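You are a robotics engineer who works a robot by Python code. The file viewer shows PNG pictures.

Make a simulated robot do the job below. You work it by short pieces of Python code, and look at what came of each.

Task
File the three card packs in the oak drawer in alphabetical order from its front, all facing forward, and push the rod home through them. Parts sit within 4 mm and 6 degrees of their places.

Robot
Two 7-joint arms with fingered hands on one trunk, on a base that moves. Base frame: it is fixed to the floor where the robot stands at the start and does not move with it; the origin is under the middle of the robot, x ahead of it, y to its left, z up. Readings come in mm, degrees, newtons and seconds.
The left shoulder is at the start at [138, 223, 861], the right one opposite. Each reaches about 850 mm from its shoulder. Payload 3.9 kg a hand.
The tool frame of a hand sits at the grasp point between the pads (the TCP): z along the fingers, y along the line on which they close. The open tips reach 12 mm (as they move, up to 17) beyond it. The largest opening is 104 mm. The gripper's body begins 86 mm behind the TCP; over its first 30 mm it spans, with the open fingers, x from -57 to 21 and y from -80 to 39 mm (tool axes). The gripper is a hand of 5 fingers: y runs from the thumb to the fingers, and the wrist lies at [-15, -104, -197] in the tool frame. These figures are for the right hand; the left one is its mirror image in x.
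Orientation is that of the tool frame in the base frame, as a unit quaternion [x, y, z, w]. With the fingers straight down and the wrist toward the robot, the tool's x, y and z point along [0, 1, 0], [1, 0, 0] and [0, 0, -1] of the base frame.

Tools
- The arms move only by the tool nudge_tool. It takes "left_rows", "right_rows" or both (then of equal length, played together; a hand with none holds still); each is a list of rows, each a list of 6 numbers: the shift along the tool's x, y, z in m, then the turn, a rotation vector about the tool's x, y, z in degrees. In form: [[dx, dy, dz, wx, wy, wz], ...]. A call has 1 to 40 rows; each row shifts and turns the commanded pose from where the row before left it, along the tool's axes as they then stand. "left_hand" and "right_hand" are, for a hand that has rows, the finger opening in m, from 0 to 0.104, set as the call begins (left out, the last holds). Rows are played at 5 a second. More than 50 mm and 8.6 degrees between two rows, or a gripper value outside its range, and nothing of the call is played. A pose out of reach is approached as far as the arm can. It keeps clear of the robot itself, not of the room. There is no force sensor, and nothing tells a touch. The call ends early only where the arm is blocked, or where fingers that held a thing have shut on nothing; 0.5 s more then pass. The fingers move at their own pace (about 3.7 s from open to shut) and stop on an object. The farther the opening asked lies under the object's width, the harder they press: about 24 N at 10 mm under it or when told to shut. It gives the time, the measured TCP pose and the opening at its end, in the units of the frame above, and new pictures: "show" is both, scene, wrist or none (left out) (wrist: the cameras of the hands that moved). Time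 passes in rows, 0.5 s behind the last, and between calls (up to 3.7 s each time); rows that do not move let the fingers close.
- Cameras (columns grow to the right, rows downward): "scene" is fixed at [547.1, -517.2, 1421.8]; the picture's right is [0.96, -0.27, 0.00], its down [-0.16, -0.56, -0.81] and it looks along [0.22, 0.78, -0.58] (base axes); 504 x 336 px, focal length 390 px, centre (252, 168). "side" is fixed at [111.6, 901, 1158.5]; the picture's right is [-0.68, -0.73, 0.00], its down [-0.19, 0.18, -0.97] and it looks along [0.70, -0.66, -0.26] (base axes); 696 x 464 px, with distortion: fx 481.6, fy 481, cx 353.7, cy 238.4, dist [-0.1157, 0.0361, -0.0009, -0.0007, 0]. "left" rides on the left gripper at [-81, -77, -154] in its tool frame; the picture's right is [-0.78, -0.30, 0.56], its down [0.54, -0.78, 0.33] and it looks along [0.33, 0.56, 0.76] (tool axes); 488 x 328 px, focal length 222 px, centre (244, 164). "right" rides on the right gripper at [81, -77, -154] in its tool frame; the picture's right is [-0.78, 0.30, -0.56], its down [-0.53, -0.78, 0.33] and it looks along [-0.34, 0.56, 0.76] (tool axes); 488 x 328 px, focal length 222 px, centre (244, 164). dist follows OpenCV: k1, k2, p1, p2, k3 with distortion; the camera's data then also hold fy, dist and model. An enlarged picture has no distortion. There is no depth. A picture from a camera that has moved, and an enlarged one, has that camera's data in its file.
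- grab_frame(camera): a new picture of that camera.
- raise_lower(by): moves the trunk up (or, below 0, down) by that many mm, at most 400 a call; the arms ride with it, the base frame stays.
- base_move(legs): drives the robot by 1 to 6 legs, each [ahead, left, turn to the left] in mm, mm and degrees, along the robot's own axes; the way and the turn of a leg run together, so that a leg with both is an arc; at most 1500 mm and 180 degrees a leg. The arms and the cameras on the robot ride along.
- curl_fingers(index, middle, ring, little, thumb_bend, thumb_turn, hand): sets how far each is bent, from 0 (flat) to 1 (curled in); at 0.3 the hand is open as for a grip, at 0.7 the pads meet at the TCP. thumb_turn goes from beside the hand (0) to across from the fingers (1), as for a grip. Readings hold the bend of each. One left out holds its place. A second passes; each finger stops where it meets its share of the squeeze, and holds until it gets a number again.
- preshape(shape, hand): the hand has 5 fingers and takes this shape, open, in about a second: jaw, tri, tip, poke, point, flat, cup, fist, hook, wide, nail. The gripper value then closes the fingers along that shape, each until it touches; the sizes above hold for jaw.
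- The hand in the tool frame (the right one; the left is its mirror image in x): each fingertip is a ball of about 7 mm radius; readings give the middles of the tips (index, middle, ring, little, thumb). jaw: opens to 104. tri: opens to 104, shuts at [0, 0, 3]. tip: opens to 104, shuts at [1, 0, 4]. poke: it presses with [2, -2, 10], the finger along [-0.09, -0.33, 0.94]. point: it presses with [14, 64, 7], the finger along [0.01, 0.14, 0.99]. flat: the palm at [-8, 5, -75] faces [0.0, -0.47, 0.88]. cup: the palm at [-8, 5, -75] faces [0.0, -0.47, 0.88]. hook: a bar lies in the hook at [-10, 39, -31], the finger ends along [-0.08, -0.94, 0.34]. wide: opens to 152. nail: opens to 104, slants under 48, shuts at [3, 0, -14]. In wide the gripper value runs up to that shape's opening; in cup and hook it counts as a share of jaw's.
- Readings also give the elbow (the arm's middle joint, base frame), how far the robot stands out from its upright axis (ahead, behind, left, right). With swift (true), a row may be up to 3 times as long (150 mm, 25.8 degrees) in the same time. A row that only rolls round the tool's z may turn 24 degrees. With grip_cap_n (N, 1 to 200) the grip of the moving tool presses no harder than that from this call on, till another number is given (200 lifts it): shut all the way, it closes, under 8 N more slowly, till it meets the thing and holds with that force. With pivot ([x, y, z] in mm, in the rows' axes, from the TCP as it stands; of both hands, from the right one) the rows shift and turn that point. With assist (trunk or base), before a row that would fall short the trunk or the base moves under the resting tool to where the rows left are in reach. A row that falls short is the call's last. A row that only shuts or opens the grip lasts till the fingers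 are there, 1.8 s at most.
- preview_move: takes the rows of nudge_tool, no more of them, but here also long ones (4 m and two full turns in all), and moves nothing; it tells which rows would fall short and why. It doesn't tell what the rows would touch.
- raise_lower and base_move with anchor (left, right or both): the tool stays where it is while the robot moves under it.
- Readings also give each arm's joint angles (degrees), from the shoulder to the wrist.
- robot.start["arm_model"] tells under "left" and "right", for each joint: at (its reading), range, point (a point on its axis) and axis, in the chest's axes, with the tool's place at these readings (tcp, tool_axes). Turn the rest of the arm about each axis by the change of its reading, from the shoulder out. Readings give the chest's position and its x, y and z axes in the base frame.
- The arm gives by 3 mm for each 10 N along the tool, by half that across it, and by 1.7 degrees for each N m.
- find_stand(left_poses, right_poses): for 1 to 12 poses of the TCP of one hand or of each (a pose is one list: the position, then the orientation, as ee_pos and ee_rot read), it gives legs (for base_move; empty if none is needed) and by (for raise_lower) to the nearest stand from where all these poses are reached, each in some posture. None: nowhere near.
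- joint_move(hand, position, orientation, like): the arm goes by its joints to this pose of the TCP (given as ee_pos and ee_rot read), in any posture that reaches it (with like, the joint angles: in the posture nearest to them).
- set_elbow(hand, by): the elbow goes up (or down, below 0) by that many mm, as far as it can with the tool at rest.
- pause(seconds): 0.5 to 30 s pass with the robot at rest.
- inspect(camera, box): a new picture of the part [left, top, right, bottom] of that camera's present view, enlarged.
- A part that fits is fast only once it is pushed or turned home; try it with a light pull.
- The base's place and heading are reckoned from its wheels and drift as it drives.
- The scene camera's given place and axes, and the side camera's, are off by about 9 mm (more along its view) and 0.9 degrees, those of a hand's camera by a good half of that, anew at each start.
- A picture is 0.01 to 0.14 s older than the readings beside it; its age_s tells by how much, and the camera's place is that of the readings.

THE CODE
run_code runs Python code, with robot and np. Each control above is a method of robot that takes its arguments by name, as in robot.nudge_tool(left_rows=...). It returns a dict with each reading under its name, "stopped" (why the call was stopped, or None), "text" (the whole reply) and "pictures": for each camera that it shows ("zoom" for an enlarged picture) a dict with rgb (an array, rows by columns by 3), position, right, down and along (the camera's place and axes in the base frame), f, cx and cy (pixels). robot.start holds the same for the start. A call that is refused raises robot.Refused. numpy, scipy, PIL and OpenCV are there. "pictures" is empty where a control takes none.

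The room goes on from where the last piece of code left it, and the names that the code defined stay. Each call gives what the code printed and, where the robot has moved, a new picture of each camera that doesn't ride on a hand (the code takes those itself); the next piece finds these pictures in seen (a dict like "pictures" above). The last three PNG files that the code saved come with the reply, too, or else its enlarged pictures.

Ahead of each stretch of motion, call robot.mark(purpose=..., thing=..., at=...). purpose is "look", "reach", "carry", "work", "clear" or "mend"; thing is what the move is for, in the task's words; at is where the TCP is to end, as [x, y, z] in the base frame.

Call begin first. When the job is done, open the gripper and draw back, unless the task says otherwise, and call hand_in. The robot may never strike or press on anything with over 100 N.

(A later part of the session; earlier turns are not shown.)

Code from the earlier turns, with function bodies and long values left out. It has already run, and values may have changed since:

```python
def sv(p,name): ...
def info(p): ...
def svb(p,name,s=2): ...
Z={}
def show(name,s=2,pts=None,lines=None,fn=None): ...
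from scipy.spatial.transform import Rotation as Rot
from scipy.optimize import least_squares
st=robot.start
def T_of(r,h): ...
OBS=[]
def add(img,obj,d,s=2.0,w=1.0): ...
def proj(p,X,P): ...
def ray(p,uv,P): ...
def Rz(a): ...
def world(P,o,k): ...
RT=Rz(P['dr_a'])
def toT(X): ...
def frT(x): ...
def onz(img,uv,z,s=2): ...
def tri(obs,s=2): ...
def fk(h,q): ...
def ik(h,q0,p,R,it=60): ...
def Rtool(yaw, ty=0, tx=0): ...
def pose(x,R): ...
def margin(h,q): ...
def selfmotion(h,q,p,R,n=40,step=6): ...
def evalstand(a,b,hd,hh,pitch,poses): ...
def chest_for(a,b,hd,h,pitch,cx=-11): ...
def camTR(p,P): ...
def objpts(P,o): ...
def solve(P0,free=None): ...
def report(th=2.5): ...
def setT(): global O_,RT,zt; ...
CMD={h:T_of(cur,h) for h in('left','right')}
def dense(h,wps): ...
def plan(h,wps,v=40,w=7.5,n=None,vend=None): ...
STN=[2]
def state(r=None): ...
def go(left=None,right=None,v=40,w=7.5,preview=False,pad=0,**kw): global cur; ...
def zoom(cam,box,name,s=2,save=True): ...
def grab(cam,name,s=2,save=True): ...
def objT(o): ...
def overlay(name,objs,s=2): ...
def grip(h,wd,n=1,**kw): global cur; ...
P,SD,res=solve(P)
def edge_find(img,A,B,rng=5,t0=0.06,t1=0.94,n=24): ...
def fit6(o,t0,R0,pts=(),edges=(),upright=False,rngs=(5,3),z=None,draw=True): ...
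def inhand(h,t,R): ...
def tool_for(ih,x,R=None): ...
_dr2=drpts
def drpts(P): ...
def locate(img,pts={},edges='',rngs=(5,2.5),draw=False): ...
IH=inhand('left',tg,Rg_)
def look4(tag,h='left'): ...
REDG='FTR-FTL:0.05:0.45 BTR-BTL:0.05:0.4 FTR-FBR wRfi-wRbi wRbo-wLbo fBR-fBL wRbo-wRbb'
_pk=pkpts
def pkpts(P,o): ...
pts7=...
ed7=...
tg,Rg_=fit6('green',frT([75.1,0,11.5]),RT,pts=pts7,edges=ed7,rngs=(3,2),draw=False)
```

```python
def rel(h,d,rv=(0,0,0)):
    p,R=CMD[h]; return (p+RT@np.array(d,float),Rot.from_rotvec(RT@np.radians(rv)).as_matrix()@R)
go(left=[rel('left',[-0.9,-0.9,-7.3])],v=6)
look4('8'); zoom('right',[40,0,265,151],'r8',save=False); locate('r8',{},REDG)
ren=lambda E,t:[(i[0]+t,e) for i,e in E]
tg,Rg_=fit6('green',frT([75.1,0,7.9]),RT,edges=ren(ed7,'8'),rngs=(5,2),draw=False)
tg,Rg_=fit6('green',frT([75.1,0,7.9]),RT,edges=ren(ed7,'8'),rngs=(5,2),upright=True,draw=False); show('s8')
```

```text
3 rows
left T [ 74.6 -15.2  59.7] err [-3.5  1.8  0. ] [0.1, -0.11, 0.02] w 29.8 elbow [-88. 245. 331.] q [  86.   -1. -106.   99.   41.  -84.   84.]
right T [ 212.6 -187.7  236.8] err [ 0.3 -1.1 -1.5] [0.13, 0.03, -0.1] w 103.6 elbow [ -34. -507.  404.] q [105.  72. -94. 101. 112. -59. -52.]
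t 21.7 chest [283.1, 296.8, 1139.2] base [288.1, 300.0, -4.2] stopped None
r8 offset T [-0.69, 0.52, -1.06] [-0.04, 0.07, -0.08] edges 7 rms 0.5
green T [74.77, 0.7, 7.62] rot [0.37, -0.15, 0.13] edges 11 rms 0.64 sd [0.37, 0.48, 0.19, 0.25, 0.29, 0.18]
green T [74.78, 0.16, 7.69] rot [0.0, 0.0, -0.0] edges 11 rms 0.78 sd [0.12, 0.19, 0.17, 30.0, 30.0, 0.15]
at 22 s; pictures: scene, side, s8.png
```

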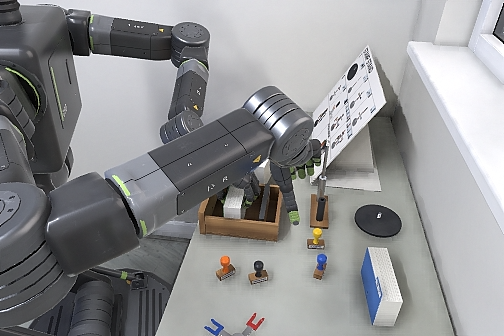

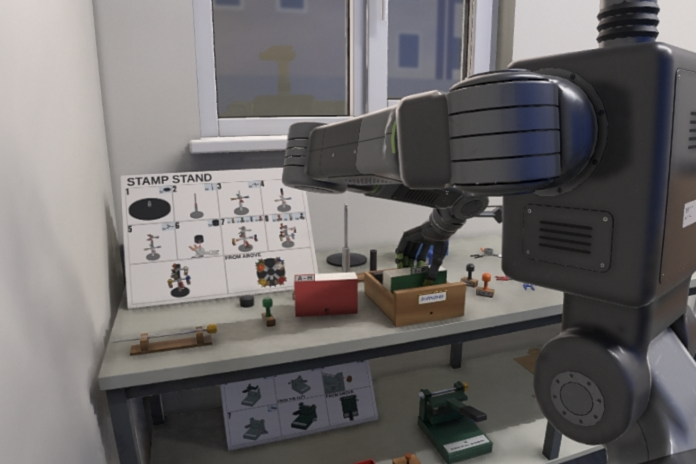

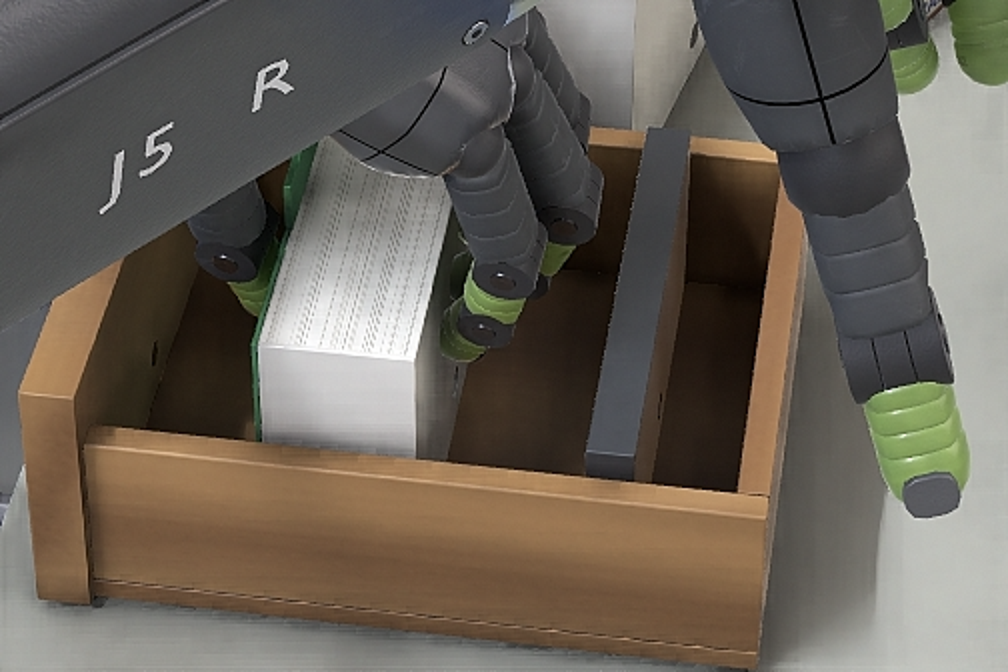

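```python
robot.mark(purpose='clear',thing='card pack I-P',at=[float(v) for v in rel('left',[0,0,65])[0]])
grip('left',0.058,1)
rd,ra=objT('red'); Rr=Rtool(-90+ra,15)
robot.mark(purpose='reach',thing='card pack A-H',at=[float(v) for v in frT([rd[0],rd[1],58])])
go(left=[rel('left',[0,0,30]),rel('left',[0,4,64]),(frT([rd[0]-6,rd[1],125]),Rr)])
cur=robot.preshape(shape='wide',hand='left'); STN[0]+=1; state(); print(cur['left_fingertips'],cur['left_bend'])
grab('left','L9'); look4('9'); zoom('right',[40,0,265,151],'r9',save=False); locate('r9',{},REDG)
edG=[('d','TFL-BFL:0.05:0.35 TFR-BFR:0.05:0.25 TFL-TFR:0.03:0.3 TFL-TFR:0.7:0.97 TBL-BBL:0.05:0.3'),('s','TBR-BBR:0.03:0.4 TBR-TBL:0.03:0.7 TCR-BCR:0.03:0.4 TFR-TBR'),('r','TBR-BBR:0.03:0.35 TBR-TBL TCR-BCR:0.03:0.35 TFR-TBR TFL-TBL')]
tg,Rg_=fit6('green',frT([75.1,0,7.9]),RT,edges=ren(edG,'9'),rngs=(5,2),upright=True,draw=False)
zoom('side',[240,200,420,330],'d9r'); show('r9')
```

```text
left T [ 74.5 -14.8  59.5] err [-3.6  2.2 -0.2] [0.35, -0.14, 0.02] w 59.7 elbow [-88. 245. 331.] q [  86.   -1. -106.   99.   41.  -84.   84.]
right T [ 212.6 -187.5  236.7] err [ 0.4 -1.  -1.6] [0.13, 0.03, -0.1] w 103.6 elbow [ -34. -507.  404.] q [105.  72. -94. 101. 112. -59. -53.]
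t 23.2 chest [283.1, 296.9, 1139.2] base [288.1, 300.0, -4.2] stopped None
[[-6.2, 35.5, 4.4], [10.8, 36.0, 4.0], [26.6, 36.5, 0.8], [42.7, 39.4, -12.4], [-0.9, -37.9, 2.4]] [0.47, 0.48, 0.48, 0.48, 0.47, 1.0]
17 rows
left T [112.  178.7 126. ] err [-1.4  0.2  1. ] [0.09, 0.19, -0.19] w 58.9 elbow [-182.  406.  359.] q [ 89.  32. -93.  78. 123. -64. -90.]
right T [ 212.6 -187.7  236.8] err [ 0.3 -1.1 -1.5] [0.13, 0.03, -0.1] w 103.6 elbow [ -33. -507.  406.] q [105.  72. -94. 101. 112. -59. -53.]
t 27.3 chest [283.3, 297.8, 1137.5] base [288.1, 300.0, -4.2] stopped None
left T [112.1 178.9 126.1] err [-1.3  0.3  1.1] [-0.03, 0.07, -0.05] w 150.5 elbow [-182.  406.  359.] q [ 89.  32. -93.  78. 123. -64. -90.]
right T [ 212.5 -187.6  236.7] err [ 0.3 -1.  -1.6] [0.13, 0.03, -0.1] w 103.6 elbow [ -33. -507.  406.] q [105.  72. -94. 101. 112. -59. -53.]
t 28.2 chest [283.3, 297.8, 1137.5] base [288.1, 300.0, -4.2] stopped None
[[-6.0, 81.4, -13.8], [10.6, 82.0, -12.9], [26.6, 80.8, -16.2], [45.7, 74.7, -34.6], [1.5, -82.9, -14.3]] [0.15, 0.16, 0.14, 0.04, 0.0, 1.0]
r9 offset T [-0.46, 0.39, -1.47] [0.04, 0.13, -0.07] edges 7 rms 0.55
green T [74.83, 0.21, 7.82] rot [0.0, 0.0, 0.13] edges 14 rms 1.13 sd [0.11, 0.14, 0.11, 30.0, 30.0, 0.12]
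at 28 s; pictures: scene, side, L9.png, d9r.png, r9.png
```

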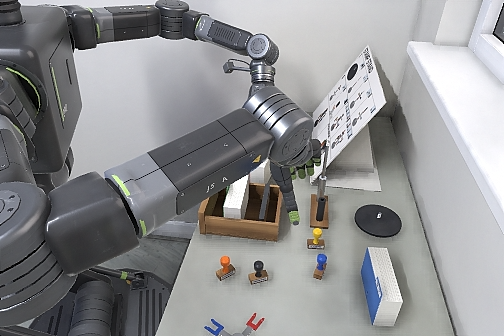

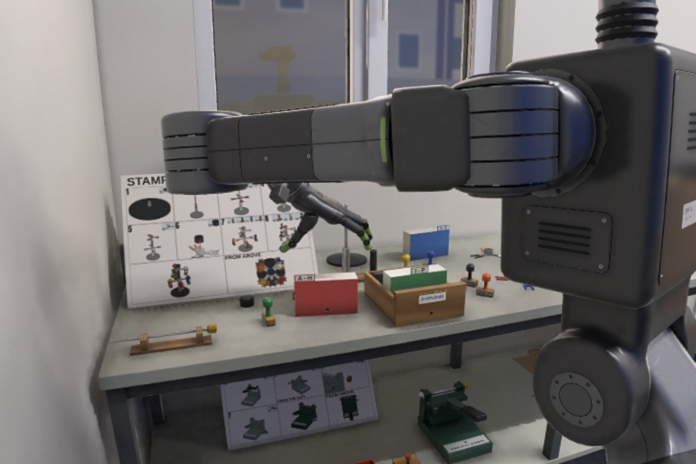

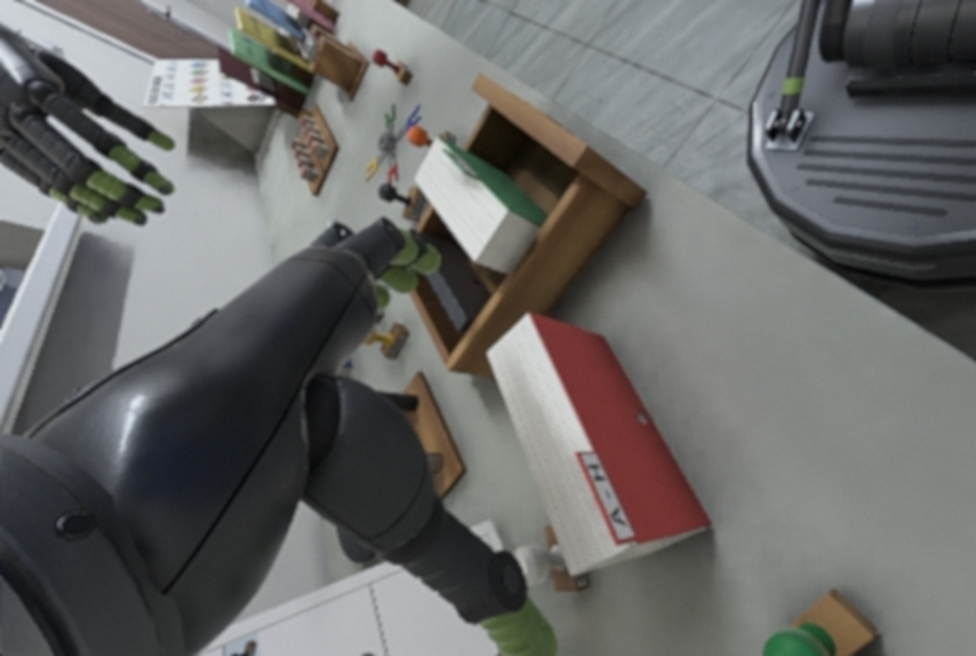

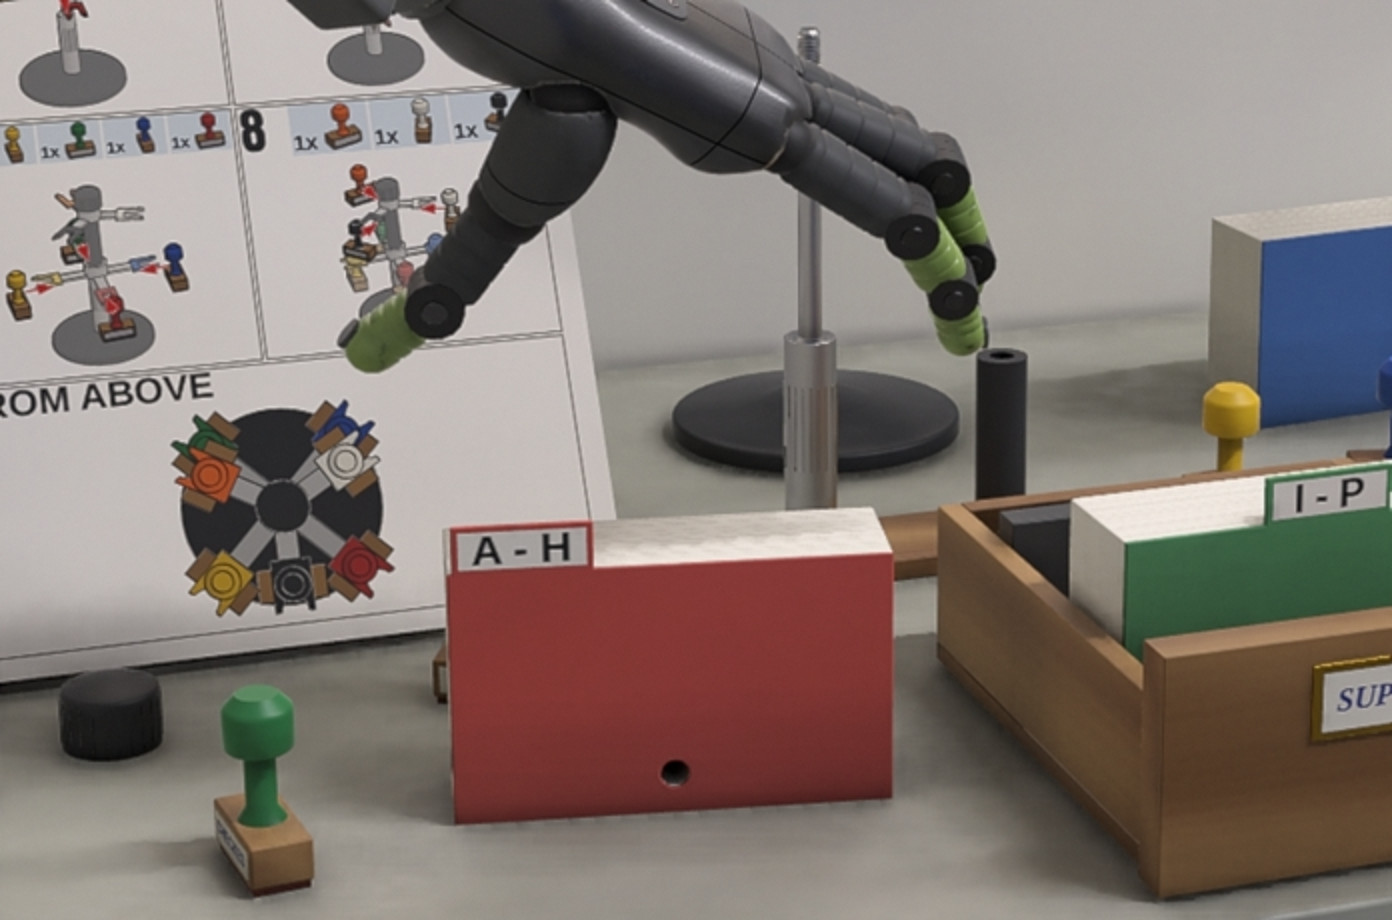

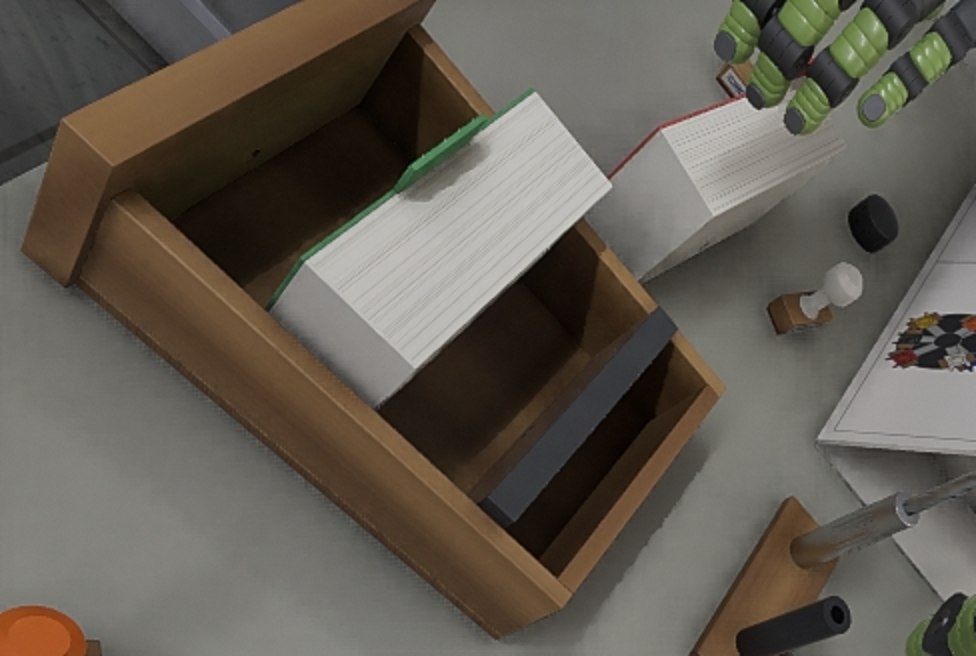

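```python
def on_tool(img,uv,h,xpl,r=None,s=2):
    r=r or Z[img].get('r',st); p,R=T_of(r,h); Q=dict(P)
    if Z[img]['cam']==h:
        Q={k:v for k,v in P.items() if k[0]!='n' and k not in('Ex','Ey','Ea')}
    t,d=ray(Z[img],np.array(uv)/s,Q); t=(t-p)@R; d=d@R; return t+d*(xpl-t[0])/d[0]
for n,uv,x in [('th tip',(372,343),1),('th IP',(435,312),-8),('th MCP',(500,222),0),('th base',(565,110),0),('ix tip',(960,330),-6),('ix DIP',(955,300),-13),('ix PIP',(912,238),-13),('ix MCP',(790,150),-6)]:
    print(n,on_tool('d9r',uv,'left',x))
print('IP150',on_tool('L9',(512,580),'left',-8)); print('IP104',on_tool('L0',(515,537),'left',-8)); print('IP72',on_tool('l4_g',(264,480),'left',-8)); print('IP36',on_tool('l5_g',(246,404),'left',-8))
zoom('left',[190,24,400,300],'l9',save=False); overlay('l9',['dr','red'])
zoom('left',[0,10,150,125],'l9h')
```

```text
th tip [  1.  -82.1 -15.3]
th IP [ -8.  -64.8 -29.8]
th MCP [  0.  -46.4 -52.6]
th base [  0.  -28.5 -86.2]
ix tip [ -6.   81.2 -15.7]
ix DIP [-13.   77.9 -29.8]
ix PIP [-13.   65.  -50.1]
ix MCP [ -6.   31.6 -74.9]
IP150 [ -8.  -62.8 -25.5]
IP104 [ -8.  -54.3 -18.5]
IP72 [ -8.  -47.7 -20.1]
IP36 [ -8.  -34.7 -17.9]
at 28 s; pictures: l9.png, l9h.png
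```

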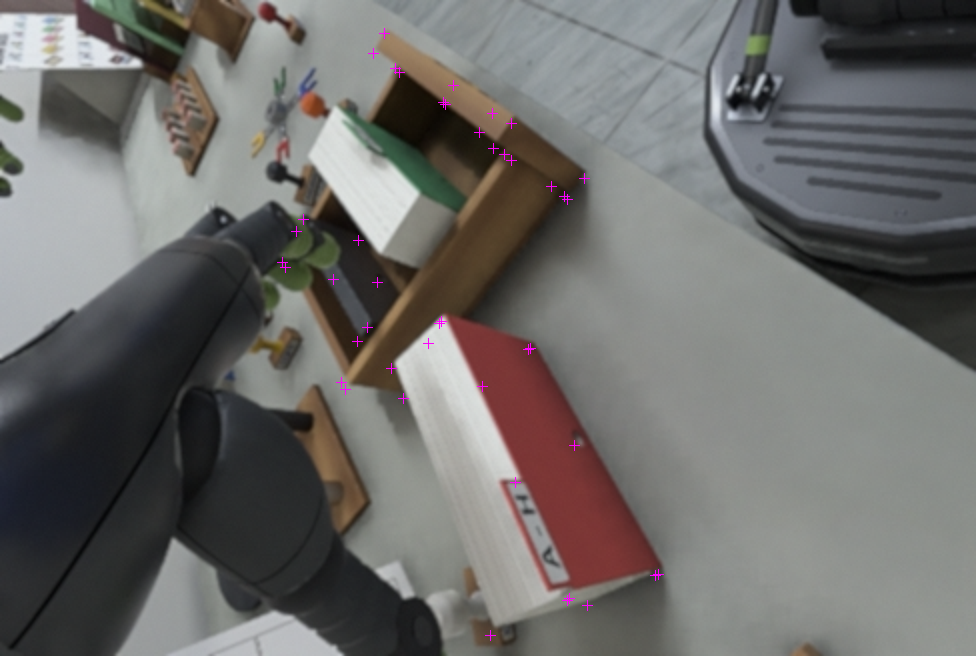

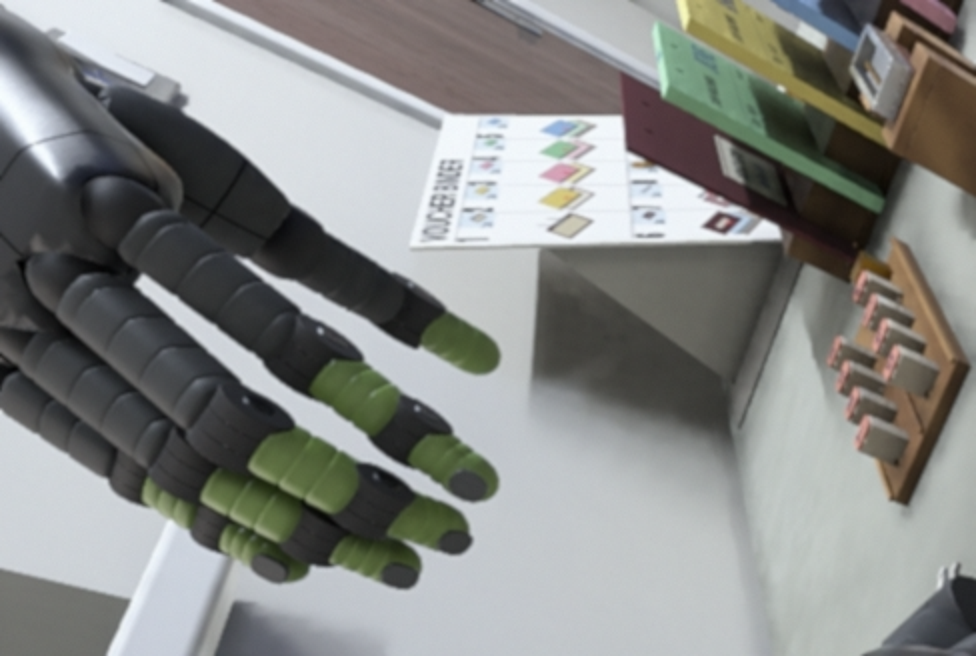

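```python
def curl(h,**kw):
    global cur
    cur=robot.curl_fingers(hand=h,**kw); STN[0]+=1; state(); print(cur[h+'_fingertips'],cur[h+'_bend'])
add('l9','red',dict(TFR=(447,313),TBR=(395,360),TBL=(495,625),BFL=(663,570),BFR=(534,343),hole=(578,440)))
add('l9','dr',dict(FTR=(388,29),FTL=(517,119),FBL=(589,174),wLbo=(349,384)))
locate('l9',dict(FTR=(388,29),FTL=(517,119),FBL=(589,174),wLbo=(349,384)),'FTR-FTL FTL-FBL wLbo-wRbo:0.05:0.5 wLfi-wLbi:0.5:0.95')
curl('left',index=0.02,middle=0.02,ring=0.0,little=0.0,thumb_bend=0.2)
```

```text
l9 offset T [3.65, 9.16, 7.93] [-0.04, -0.09, 0.14] edges 4 rms 1.66
left T [112.  178.7 126. ] err [-1.4  0.2  1. ] [-0.03, 0.07, -0.05] w 148.3 elbow [-182.  406.  359.] q [ 89.  32. -93.  78. 123. -64. -90.]
right T [ 212.5 -187.6  236.7] err [ 0.3 -1.  -1.6] [0.13, 0.03, -0.1] w 103.6 elbow [ -33. -507.  406.] q [105.  72. -94. 101. 112. -59. -53.]
t 29.5 chest [283.3, 297.8, 1137.5] base [288.1, 300.0, -4.2] stopped None
[[-11.3, 94.7, -23.1], [11.9, 90.7, -8.6], [31.6, 96.5, -22.0], [53.2, 75.4, -37.1], [18.7, -66.0, -3.6]] [0.02, 0.11, 0.02, 0.0, 0.24, 1.0]
at 30 s; pictures: scene, side
```

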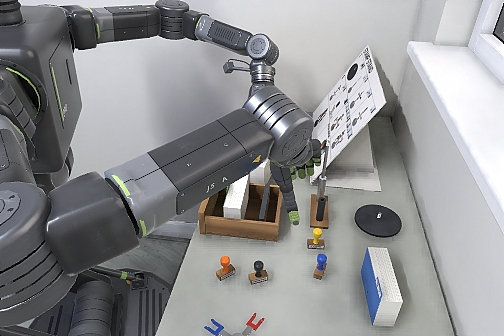

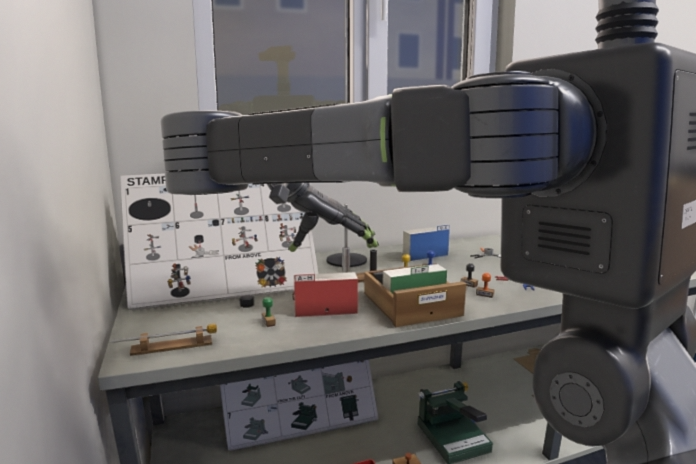

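```python
r=robot.grab_frame(camera='side'); print(r['text'])
zoom('side',[240,200,420,330],'d10r'); zoom('left',[170,24,400,328],'l10'); zoom('right',[180,0,330,100],'r10')
```

```text
taken
at 30 s; pictures: d10r.png, l10.png, r10.png
```

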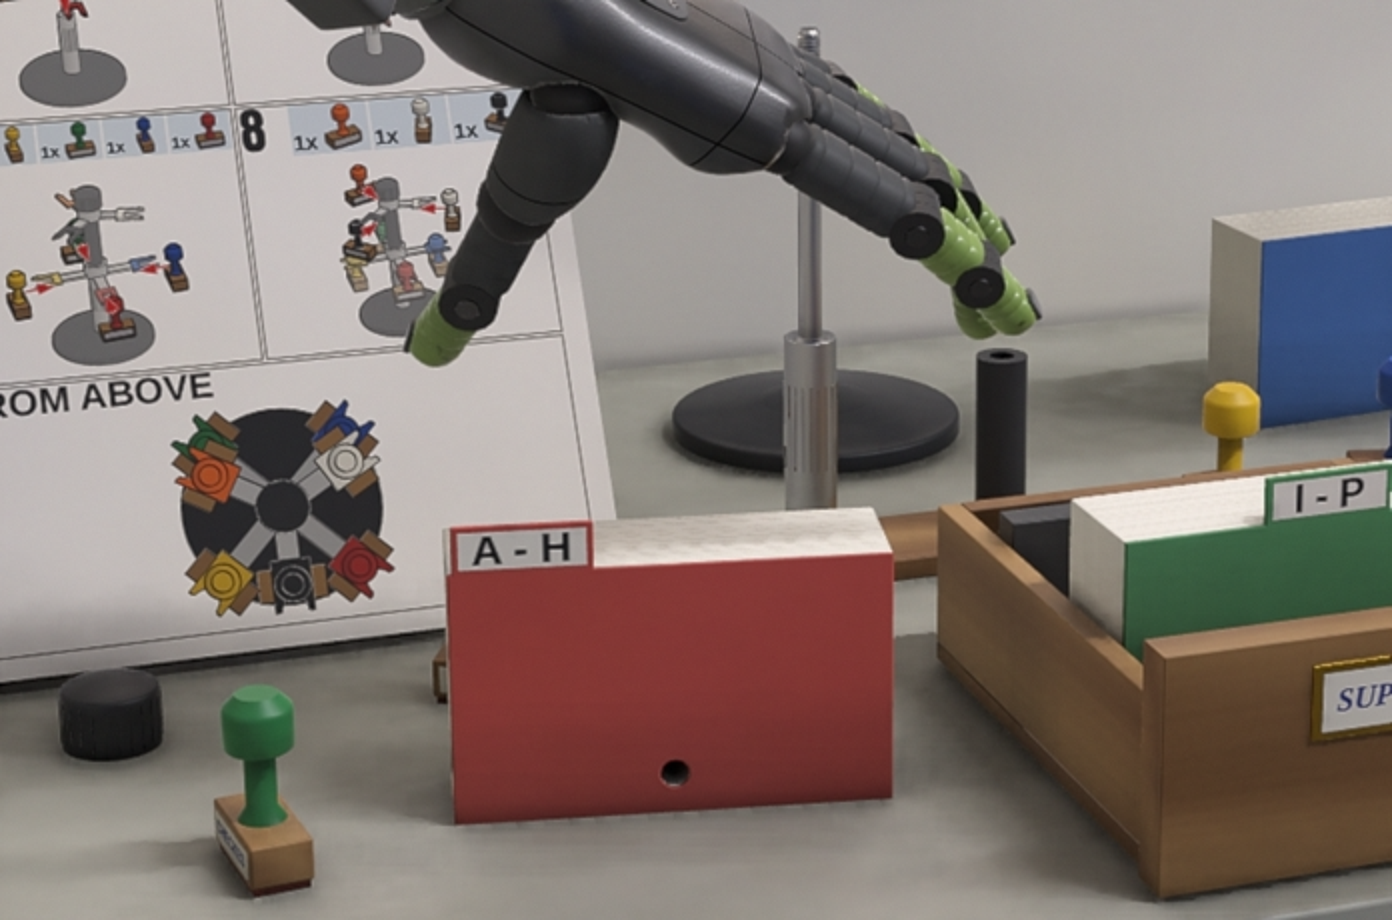

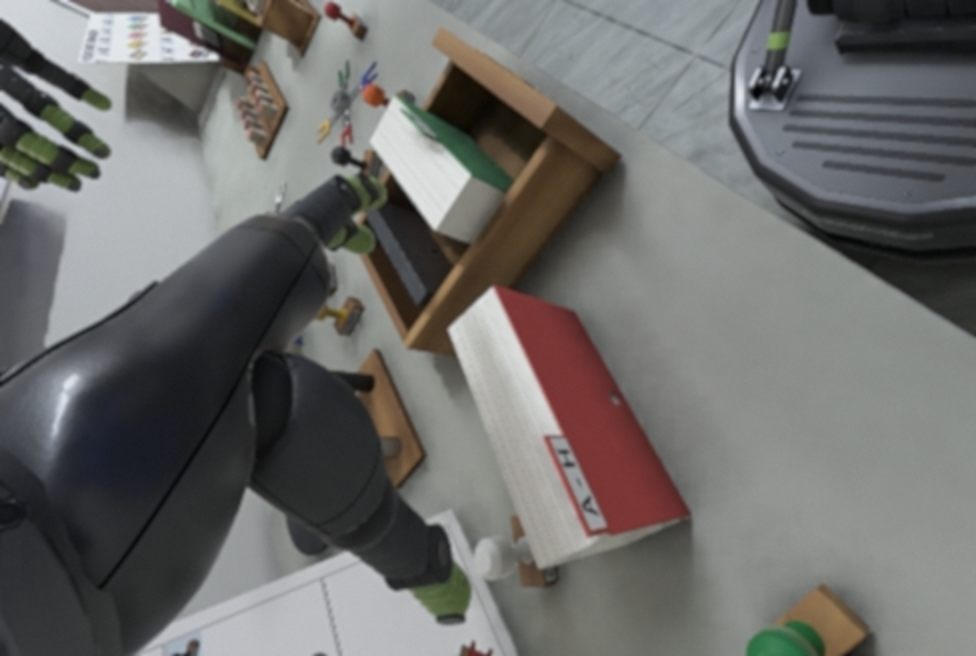

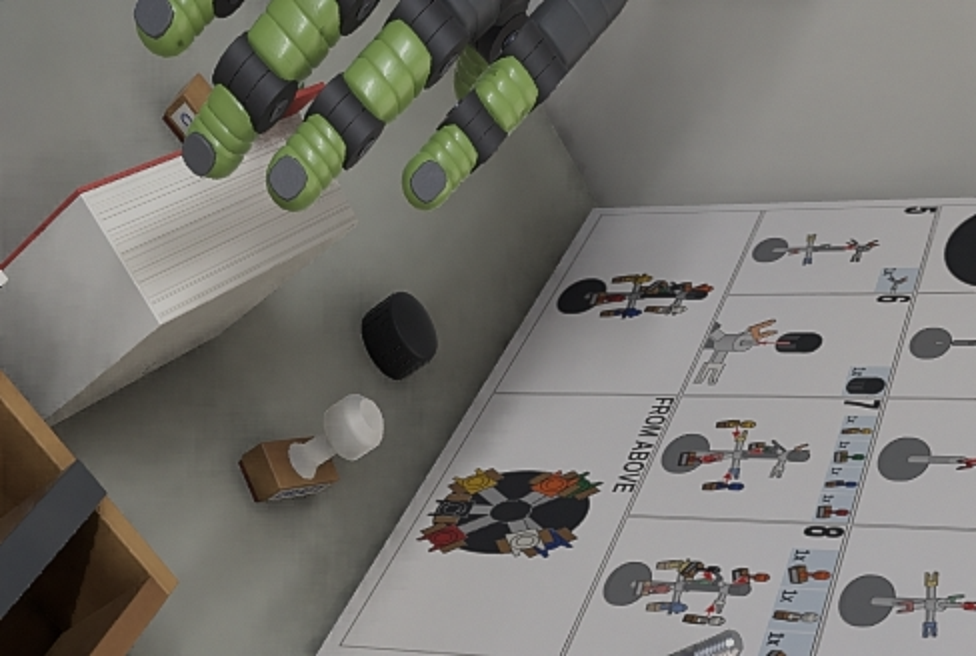

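```python
for i in range(6): P[f'n{Z["l9"]["stn"]}_{i}']=0.
OBS[:]=[o for o in OBS if o[0]!='l9']
curl('left',thumb_bend=0.18,thumb_turn=0.98)
zoom('left',[225,30,330,100],'l11a',save=False); overlay('l11a',['dr'])
zoom('left',[200,146,420,294],'l11b',save=False); overlay('l11b',['dr','red'])
```

```text
left T [112.1 178.9 126. ] err [-1.3  0.3  1. ] [-0.03, 0.07, -0.05] w 149.6 elbow [-182.  406.  359.] q [ 89.  32. -93.  78. 123. -64. -90.]
right T [ 212.5 -187.6  236.7] err [ 0.3 -1.  -1.6] [0.13, 0.03, -0.1] w 103.6 elbow [ -33. -507.  406.] q [105.  72. -94. 101. 112. -59. -53.]
t 30.7 chest [283.3, 297.8, 1137.5] base [288.1, 300.0, -4.2] stopped None
[[-11.1, 94.1, -22.4], [11.3, 102.5, -17.1], [32.6, 97.9, -24.4], [53.2, 75.4, -37.1], [-2.7, -70.2, -1.9]] [0.03, 0.02, 0.0, 0.0, 0.24, 0.99]
at 31 s; pictures: scene, side, l11a.png, l11b.png
```

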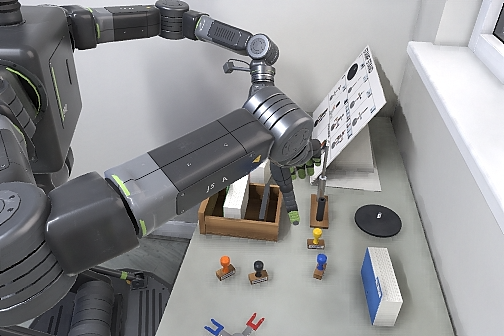

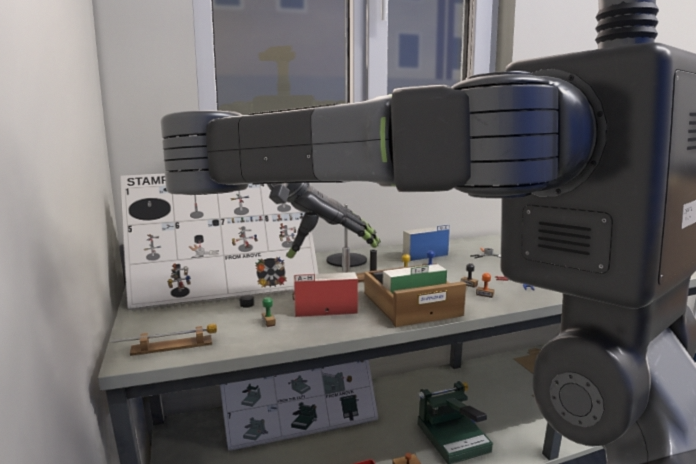

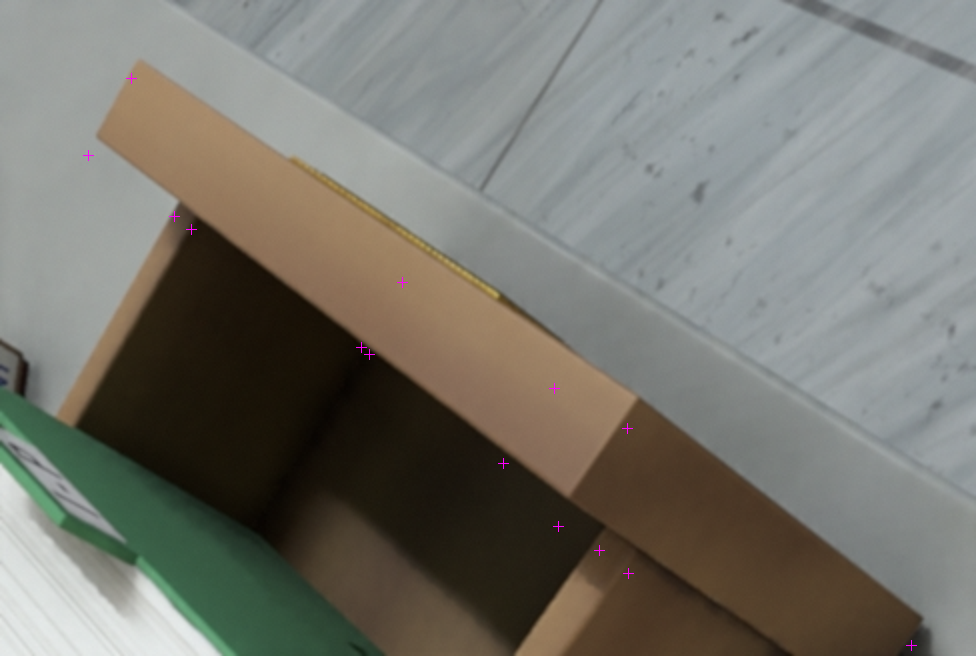

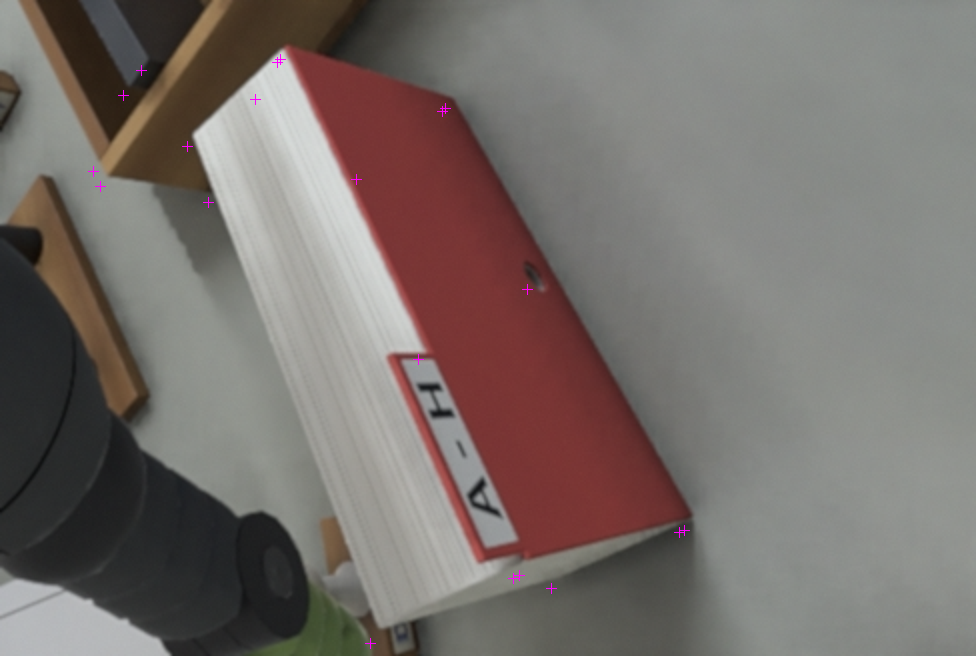

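```python
add('l11a','dr',dict(FTR=(138,59),BTR=(96,136),FTL=(637,399),BTL=(569,497),FBL=(922,617)))
add('l11b','red',dict(TFR=(289,46),TBR=(193,134),TBL=(378,628),BFL=(692,516),BFR=(453,97),hole=(535,277),TFL=(528,559)))
add('l11b','dr',dict(wLbo=(107,175)))
add('l6','dr',dict(BTR=(640,392),FTR=(672,444),FBR=(734,434),BTL=(248,602),FTL=(260,647),wRbo=(383,18)))
add('l7','dr',dict(BTR=(552,456),FTR=(588,533),FBR=(692,495),BBR=(656,445),wRbo=(301,10)))
import inspect as _i
def solve(P0,sn=1.0):
    P0=dict(P0)
    imgs=sorted({o[0] for o in OBS}); objs=sorted({o[1] for o in OBS})
    stns=sorted({Z[i]['stn'] for i in imgs if Z[i]['stn']})
    for s in stns:
        for i in range(6): P0.setdefault(f'n{s}_{i}',0.)
    ks=[k for k in P0 if k[0]!='n' or k[1:].split('_')[0] in stns]
    def f(x):
        P=dict(P0); P.update(zip(ks,x)); r=[]
        C={i:camTR(Z[i],P) for i in imgs}; Wd={o:objpts(P,o) for o in objs}
        def pj(i,X):
            t,R=C[i];q=(X-t)@R;p=Z[i]; return np.array([p['f']*q[0]/q[2]+p['cx'],p['f']*q[1]/q[2]+p['cy']])
        for img,o,k,uv,w in OBS: r.extend((pj(img,Wd[o][k])-uv)*w/0.7)
        for c in ['scene','side','left','right']:
            s=1 if c in('scene','side') else 0.55
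            r+=[P[c+'0']/(5*s),P[c+'1']/(5*s),P[c+'2']/(8*s)]+[P[c+str(i)]/(0.52*s) for i in (3,4,5)]
        for s in stns: r+=[P[f'n{s}_{i}']/(sn if i<3 else 0.15) for i in range(6)]
        r+=[P['Ex']/10,P['Ey']/10,P['Ea']/1]
        return np.array(r)
    s=least_squares(f,[P0[k] for k in ks],x_scale='jac',loss='soft_l1',f_scale=1.5,max_nfev=25)
    C=np.linalg.pinv(s.jac.T@s.jac); P=dict(P0); P.update(zip(ks,s.x))
    return P,dict(zip(ks,np.sqrt(np.diag(C)))),s.fun
P,SD,res=solve(P); report(); setT()
for s in sorted({k[1:].split('_')[0] for k in SD if k[0]=='n'}): print(s,np.array([P[f'n{s}_{i}'] for i in range(3)])@RT,[round(P[f'n{s}_{i}'],2) for i in(3,4,5)])
print(objT('red'),objT('blue'))
```

```text
zt 751.75~2.03 | dr_x 637.05~0.76 | dr_y 210.83~0.69 | dr_a -23.78~0.10 | FW 151.32~0.30 | FH 71.44~0.24 | FT 13.51~0.11 | OW 144.50~0.34 | IW 130.53~0.89 | WH 53.30~0.23 | DL 181.62~0.38 | fa 137.33~0.31 | fT 11.40~0.22 | fH 61.42~0.21 | fW 128.84~0.30 | fl 7.95~0.49 | hz 20.14~0.29 | W 126.49~0.25 | H 75.67~0.18 | red_T 39.45~0.18 | green_T 39.48~0.20 | blue_T 39.47~0.26 | ph 11.86~0.18 | red_x 819.25~0.67 | red_y 326.59~0.64 | red_a -34.62~0.12 | green_x 1003.59~0.93 | green_y 593.30~0.89 | green_a -27.62~0.15 | blue_x 919.48~1.05 | blue_y -123.02~1.03 | blue_a -18.72~0.15 | scene0 -5.73~2.08 | scene1 8.45~1.95 | scene2 -7.48~2.45 | scene3 0.08~0.04 | scene4 0.16~0.12 | scene5 -0.45~0.09 | side0 -1.11~2.17 | side1 0.17~2.07 | side2 -9.49~2.12 | side3 -0.26~0.04 | side4 -0.08~0.13 | side5 -0.01~0.04 | left0 -0.40~1.42 | left1 -0.17~0.83 | left2 -6.89~1.77 | left3 0.42~0.11 | left4 0.42~0.10 | left5 0.19~0.11 | right0 1.26~1.43 | right1 1.34~1.07 | right2 2.41~1.97 | right3 -0.06~0.11 | right4 -0.27~0.11 | right5 -0.18~0.11 | foot 2.09~0.21 | Ex 3.76~1.08 | Ey 2.00~1.21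 | Ea 0.05~0.11 | green2_x 948.45~0.93 | green2_y 653.85~0.91 | green2_a -29.30~0.18
rms 0.7009959088541854
('s_dr', 'dr', 'holeI') [0.6 3.1]
('r2_dr', 'dr', 'fbL') [-3.  -3.5]
('l7', 'dr', 'BTR') [-2.2  2.1]
l0 [0.2 0.2 0.3] [np.float64(-0.06), np.float64(0.02), np.float64(0.04)]
l13 [-0.   0.6 -0.3] [np.float64(-0.07), np.float64(-0.15), np.float64(-0.04)]
l2 [ 0.1 -0.2 -0.2] [np.float64(0.0), np.float64(0.03), np.float64(-0.12)]
l3 [ 0.  -0.1  0.2] [np.float64(-0.0), np.float64(0.06), np.float64(0.0)]
l4 [-1.1  0.  -0.6] [np.float64(-0.09), np.float64(0.01), np.float64(0.05)]
l6 [ 1.2  0.1 -0.1] [np.float64(-0.04), np.float64(-0.02), np.float64(-0.07)]
l7 [0.1 0.3 1.1] [np.float64(-0.03), np.float64(-0.04), np.float64(-0.01)]
r0 [0.  0.  0.6] [np.float64(0.07), np.float64(0.0), np.float64(0.02)]
r2 [ 0.2 -0.8 -0.6] [np.float64(-0.08), np.float64(0.02), np.float64(-0.05)]
r3 [-0.5  0.  -0.2] [np.float64(-0.04), np.float64(0.06), np.float64(0.07)]
(array([120.1, 179.4,   0. ]), np.float64(-10.841767874502793)) (array([ 393.1, -191.6,    0. ]), np.float64(5.062438850752336))
at 31 s; pictures: none, as the robot has not moved
```

```python
rd,ra=objT('red'); Rr=Rtool(-90+ra,15,3.5)
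cT=np.array([0.5,11,-4.5]); pg=frT(rd+Rz(ra)@[1,0,P['H']-9])-Rr@cT-RT@[-1.3,0.3,1.0]
robot.mark(purpose='reach',thing='card pack A-H',at=[float(v) for v in pg])
go(left=[(pg+[0,0,25],Rr),(pg,Rr)],v=20)
def tipsT(h,o=None):
    p,R=T_of(cur,h); X=toT(p+np.array(cur[h+'_fingertips'])@R.T)
    if o: c,a=objT(o); X=(X-c)@Rz(a)
    return X
print(tipsT('left','red'))
zoom('side',[255,225,400,325],'d12r'); zoom('left',[170,60,440,328],'l12')
```

```text
6 rows
left T [123.8 191.2  62.9] err [-1.2  1.3  1. ] [0.03, 0.07, -0.33] w 150.2 elbow [-175.  397.  332.] q [ 84.  29. -96.  73. 119. -60. -94.]
right T [ 214.6 -186.8  237.4] err [ 0.3 -1.  -1.6] [0.13, 0.03, -0.1] w 103.6 elbow [ -33. -508.  407.] q [104.  72. -94. 101. 112. -59. -53.]
t 32.4 chest [283.2, 297.8, 1138.0] base [288.1, 300.0, -4.2] stopped None
[[-14.1 -82.9  76. ]
 [  9.  -91.1  76.2]
 [ 27.6 -87.1  89. ]
 [ 44.  -65.5 107.9]
 [ -4.   82.2  69.5]]
at 33 s; pictures: scene, side, d12r.png, l12.png
```

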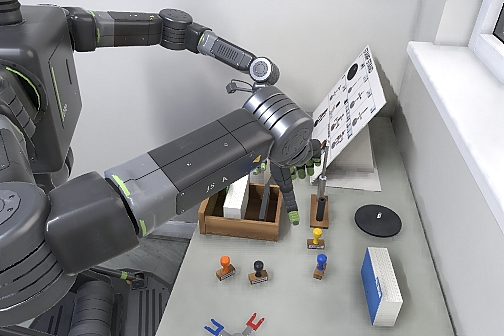

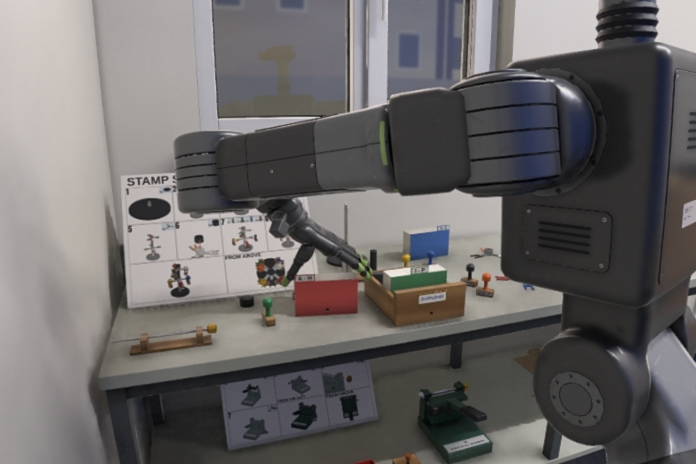

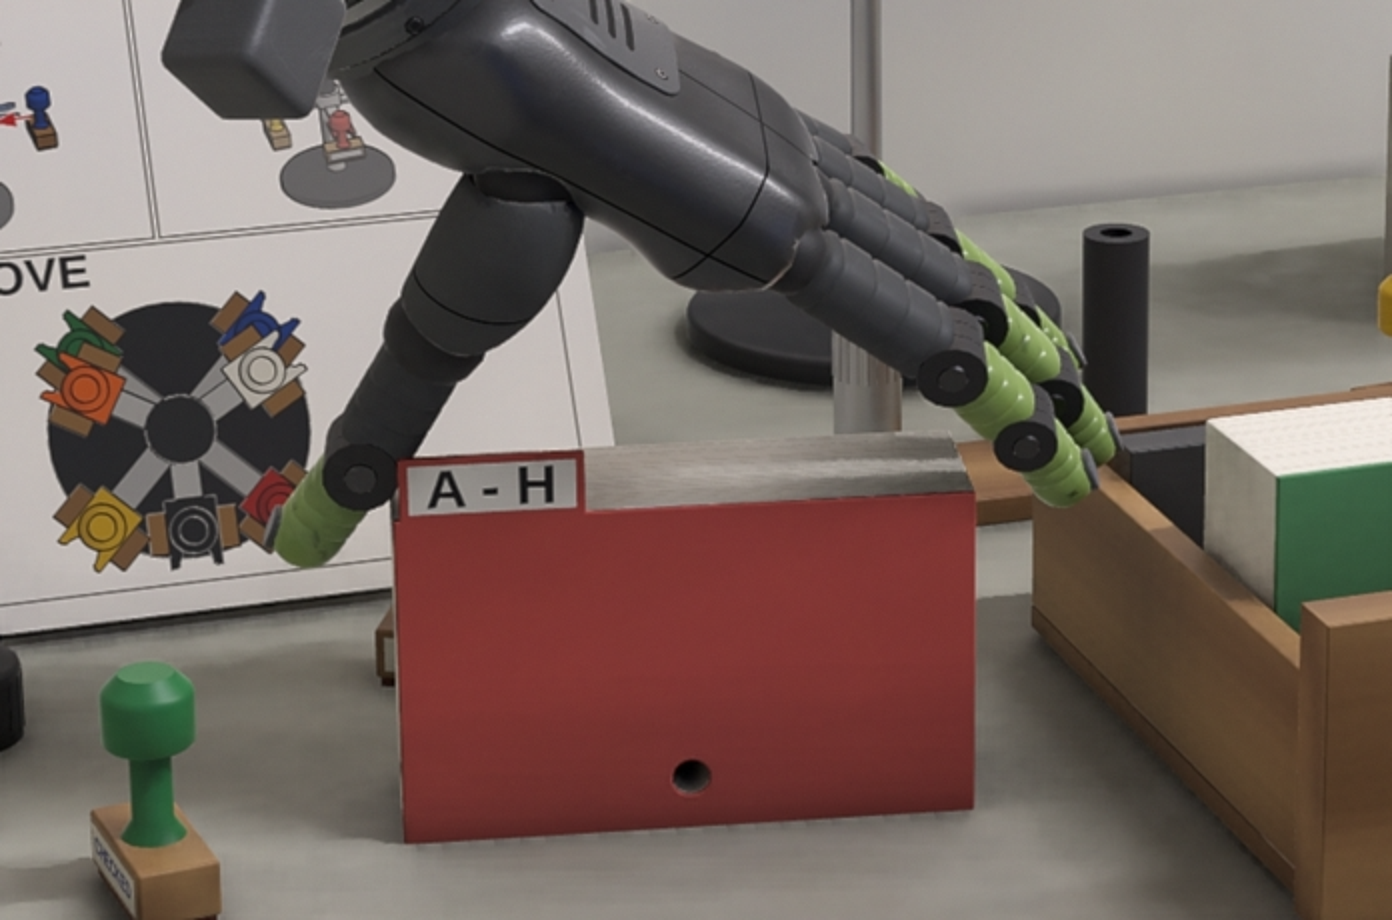

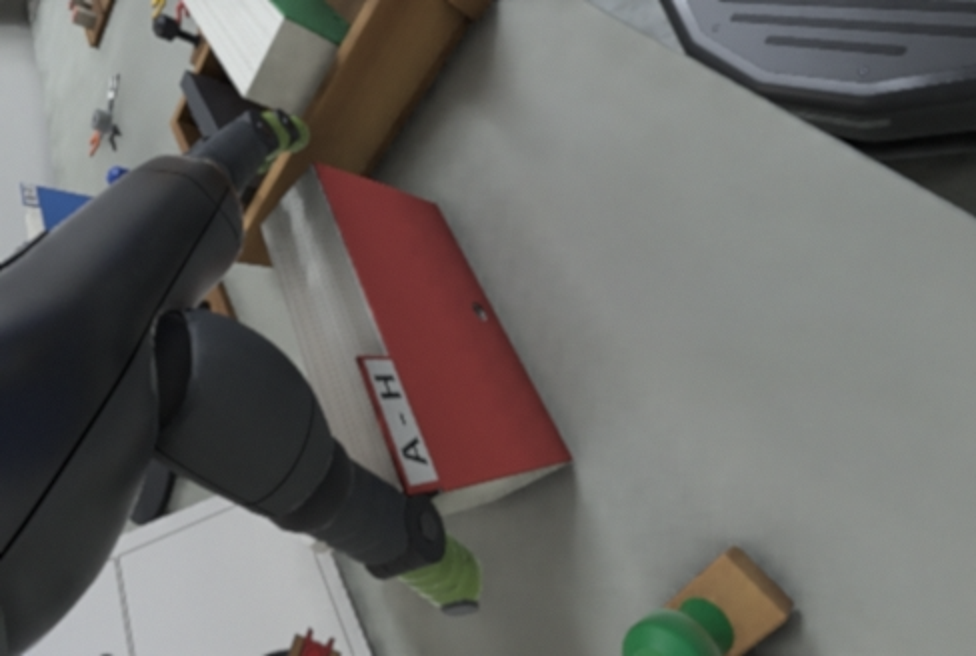

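```python
go(left=[rel('left',Rz(ra)@[2.2,-0.5,-0.5])],v=30)
curl('left',index=0.32,middle=0.32,thumb_bend=0.44,thumb_turn=0.98)
print(tipsT('left','red'))
zoom('side',[255,225,400,325],'d13r'); zoom('left',[170,60,440,328],'l13',save=False); overlay('l13',['red']); zoom('right',[150,0,270,80],'r13')
```

```text
1 rows
left T [125.  190.   61.4] err [-2.   1.1 -0. ] [0.03, 0.07, -0.33] w 148.0 elbow [-175.  396.  331.] q [ 84.  29. -96.  72. 119. -60. -94.]
right T [ 214.7 -186.6  237.4] err [ 0.4 -0.9 -1.6] [0.13, 0.03, -0.1] w 103.6 elbow [ -33. -508.  407.] q [104.  72. -94. 101. 112. -59. -53.]
t 33.3 chest [283.4, 297.8, 1138.0] base [288.1, 300.0, -4.2] stopped None
left T [126.7 188.5  65.3] err [-0.3 -0.5  3.9] [-0.05, -0.18, -0.37] w 135.9 elbow [-171.  394.  332.] q [ 84.  29. -95.  72. 119. -60. -94.]
right T [ 214.6 -187.3  237.2] err [ 0.3 -1.6 -1.8] [0.13, 0.03, -0.1] w 103.6 elbow [ -33. -508.  407.] q [104.  72. -94. 101. 112. -59. -53.]
t 34.9 chest [283.3, 298.0, 1139.4] base [288.1, 299.9, -4.2] stopped None
[[-6.8, 83.3, -11.3], [12.1, 75.3, 3.3], [32.6, 97.9, -24.4], [53.2, 75.4, -37.1], [-6.6, -67.5, -2.5]] [0.12, 0.2, 0.0, 0.0, 0.18, 0.96]
[[ -3.9 -73.6  69.5]
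 [ 18.1 -64.9  60.8]
 [ 30.8 -89.2  91.6]
 [ 47.2 -67.6 110.5]
 [ -2.8  77.4  69.9]]
at 35 s; pictures: scene, side, d13r.png, l13.png, r13.png
```

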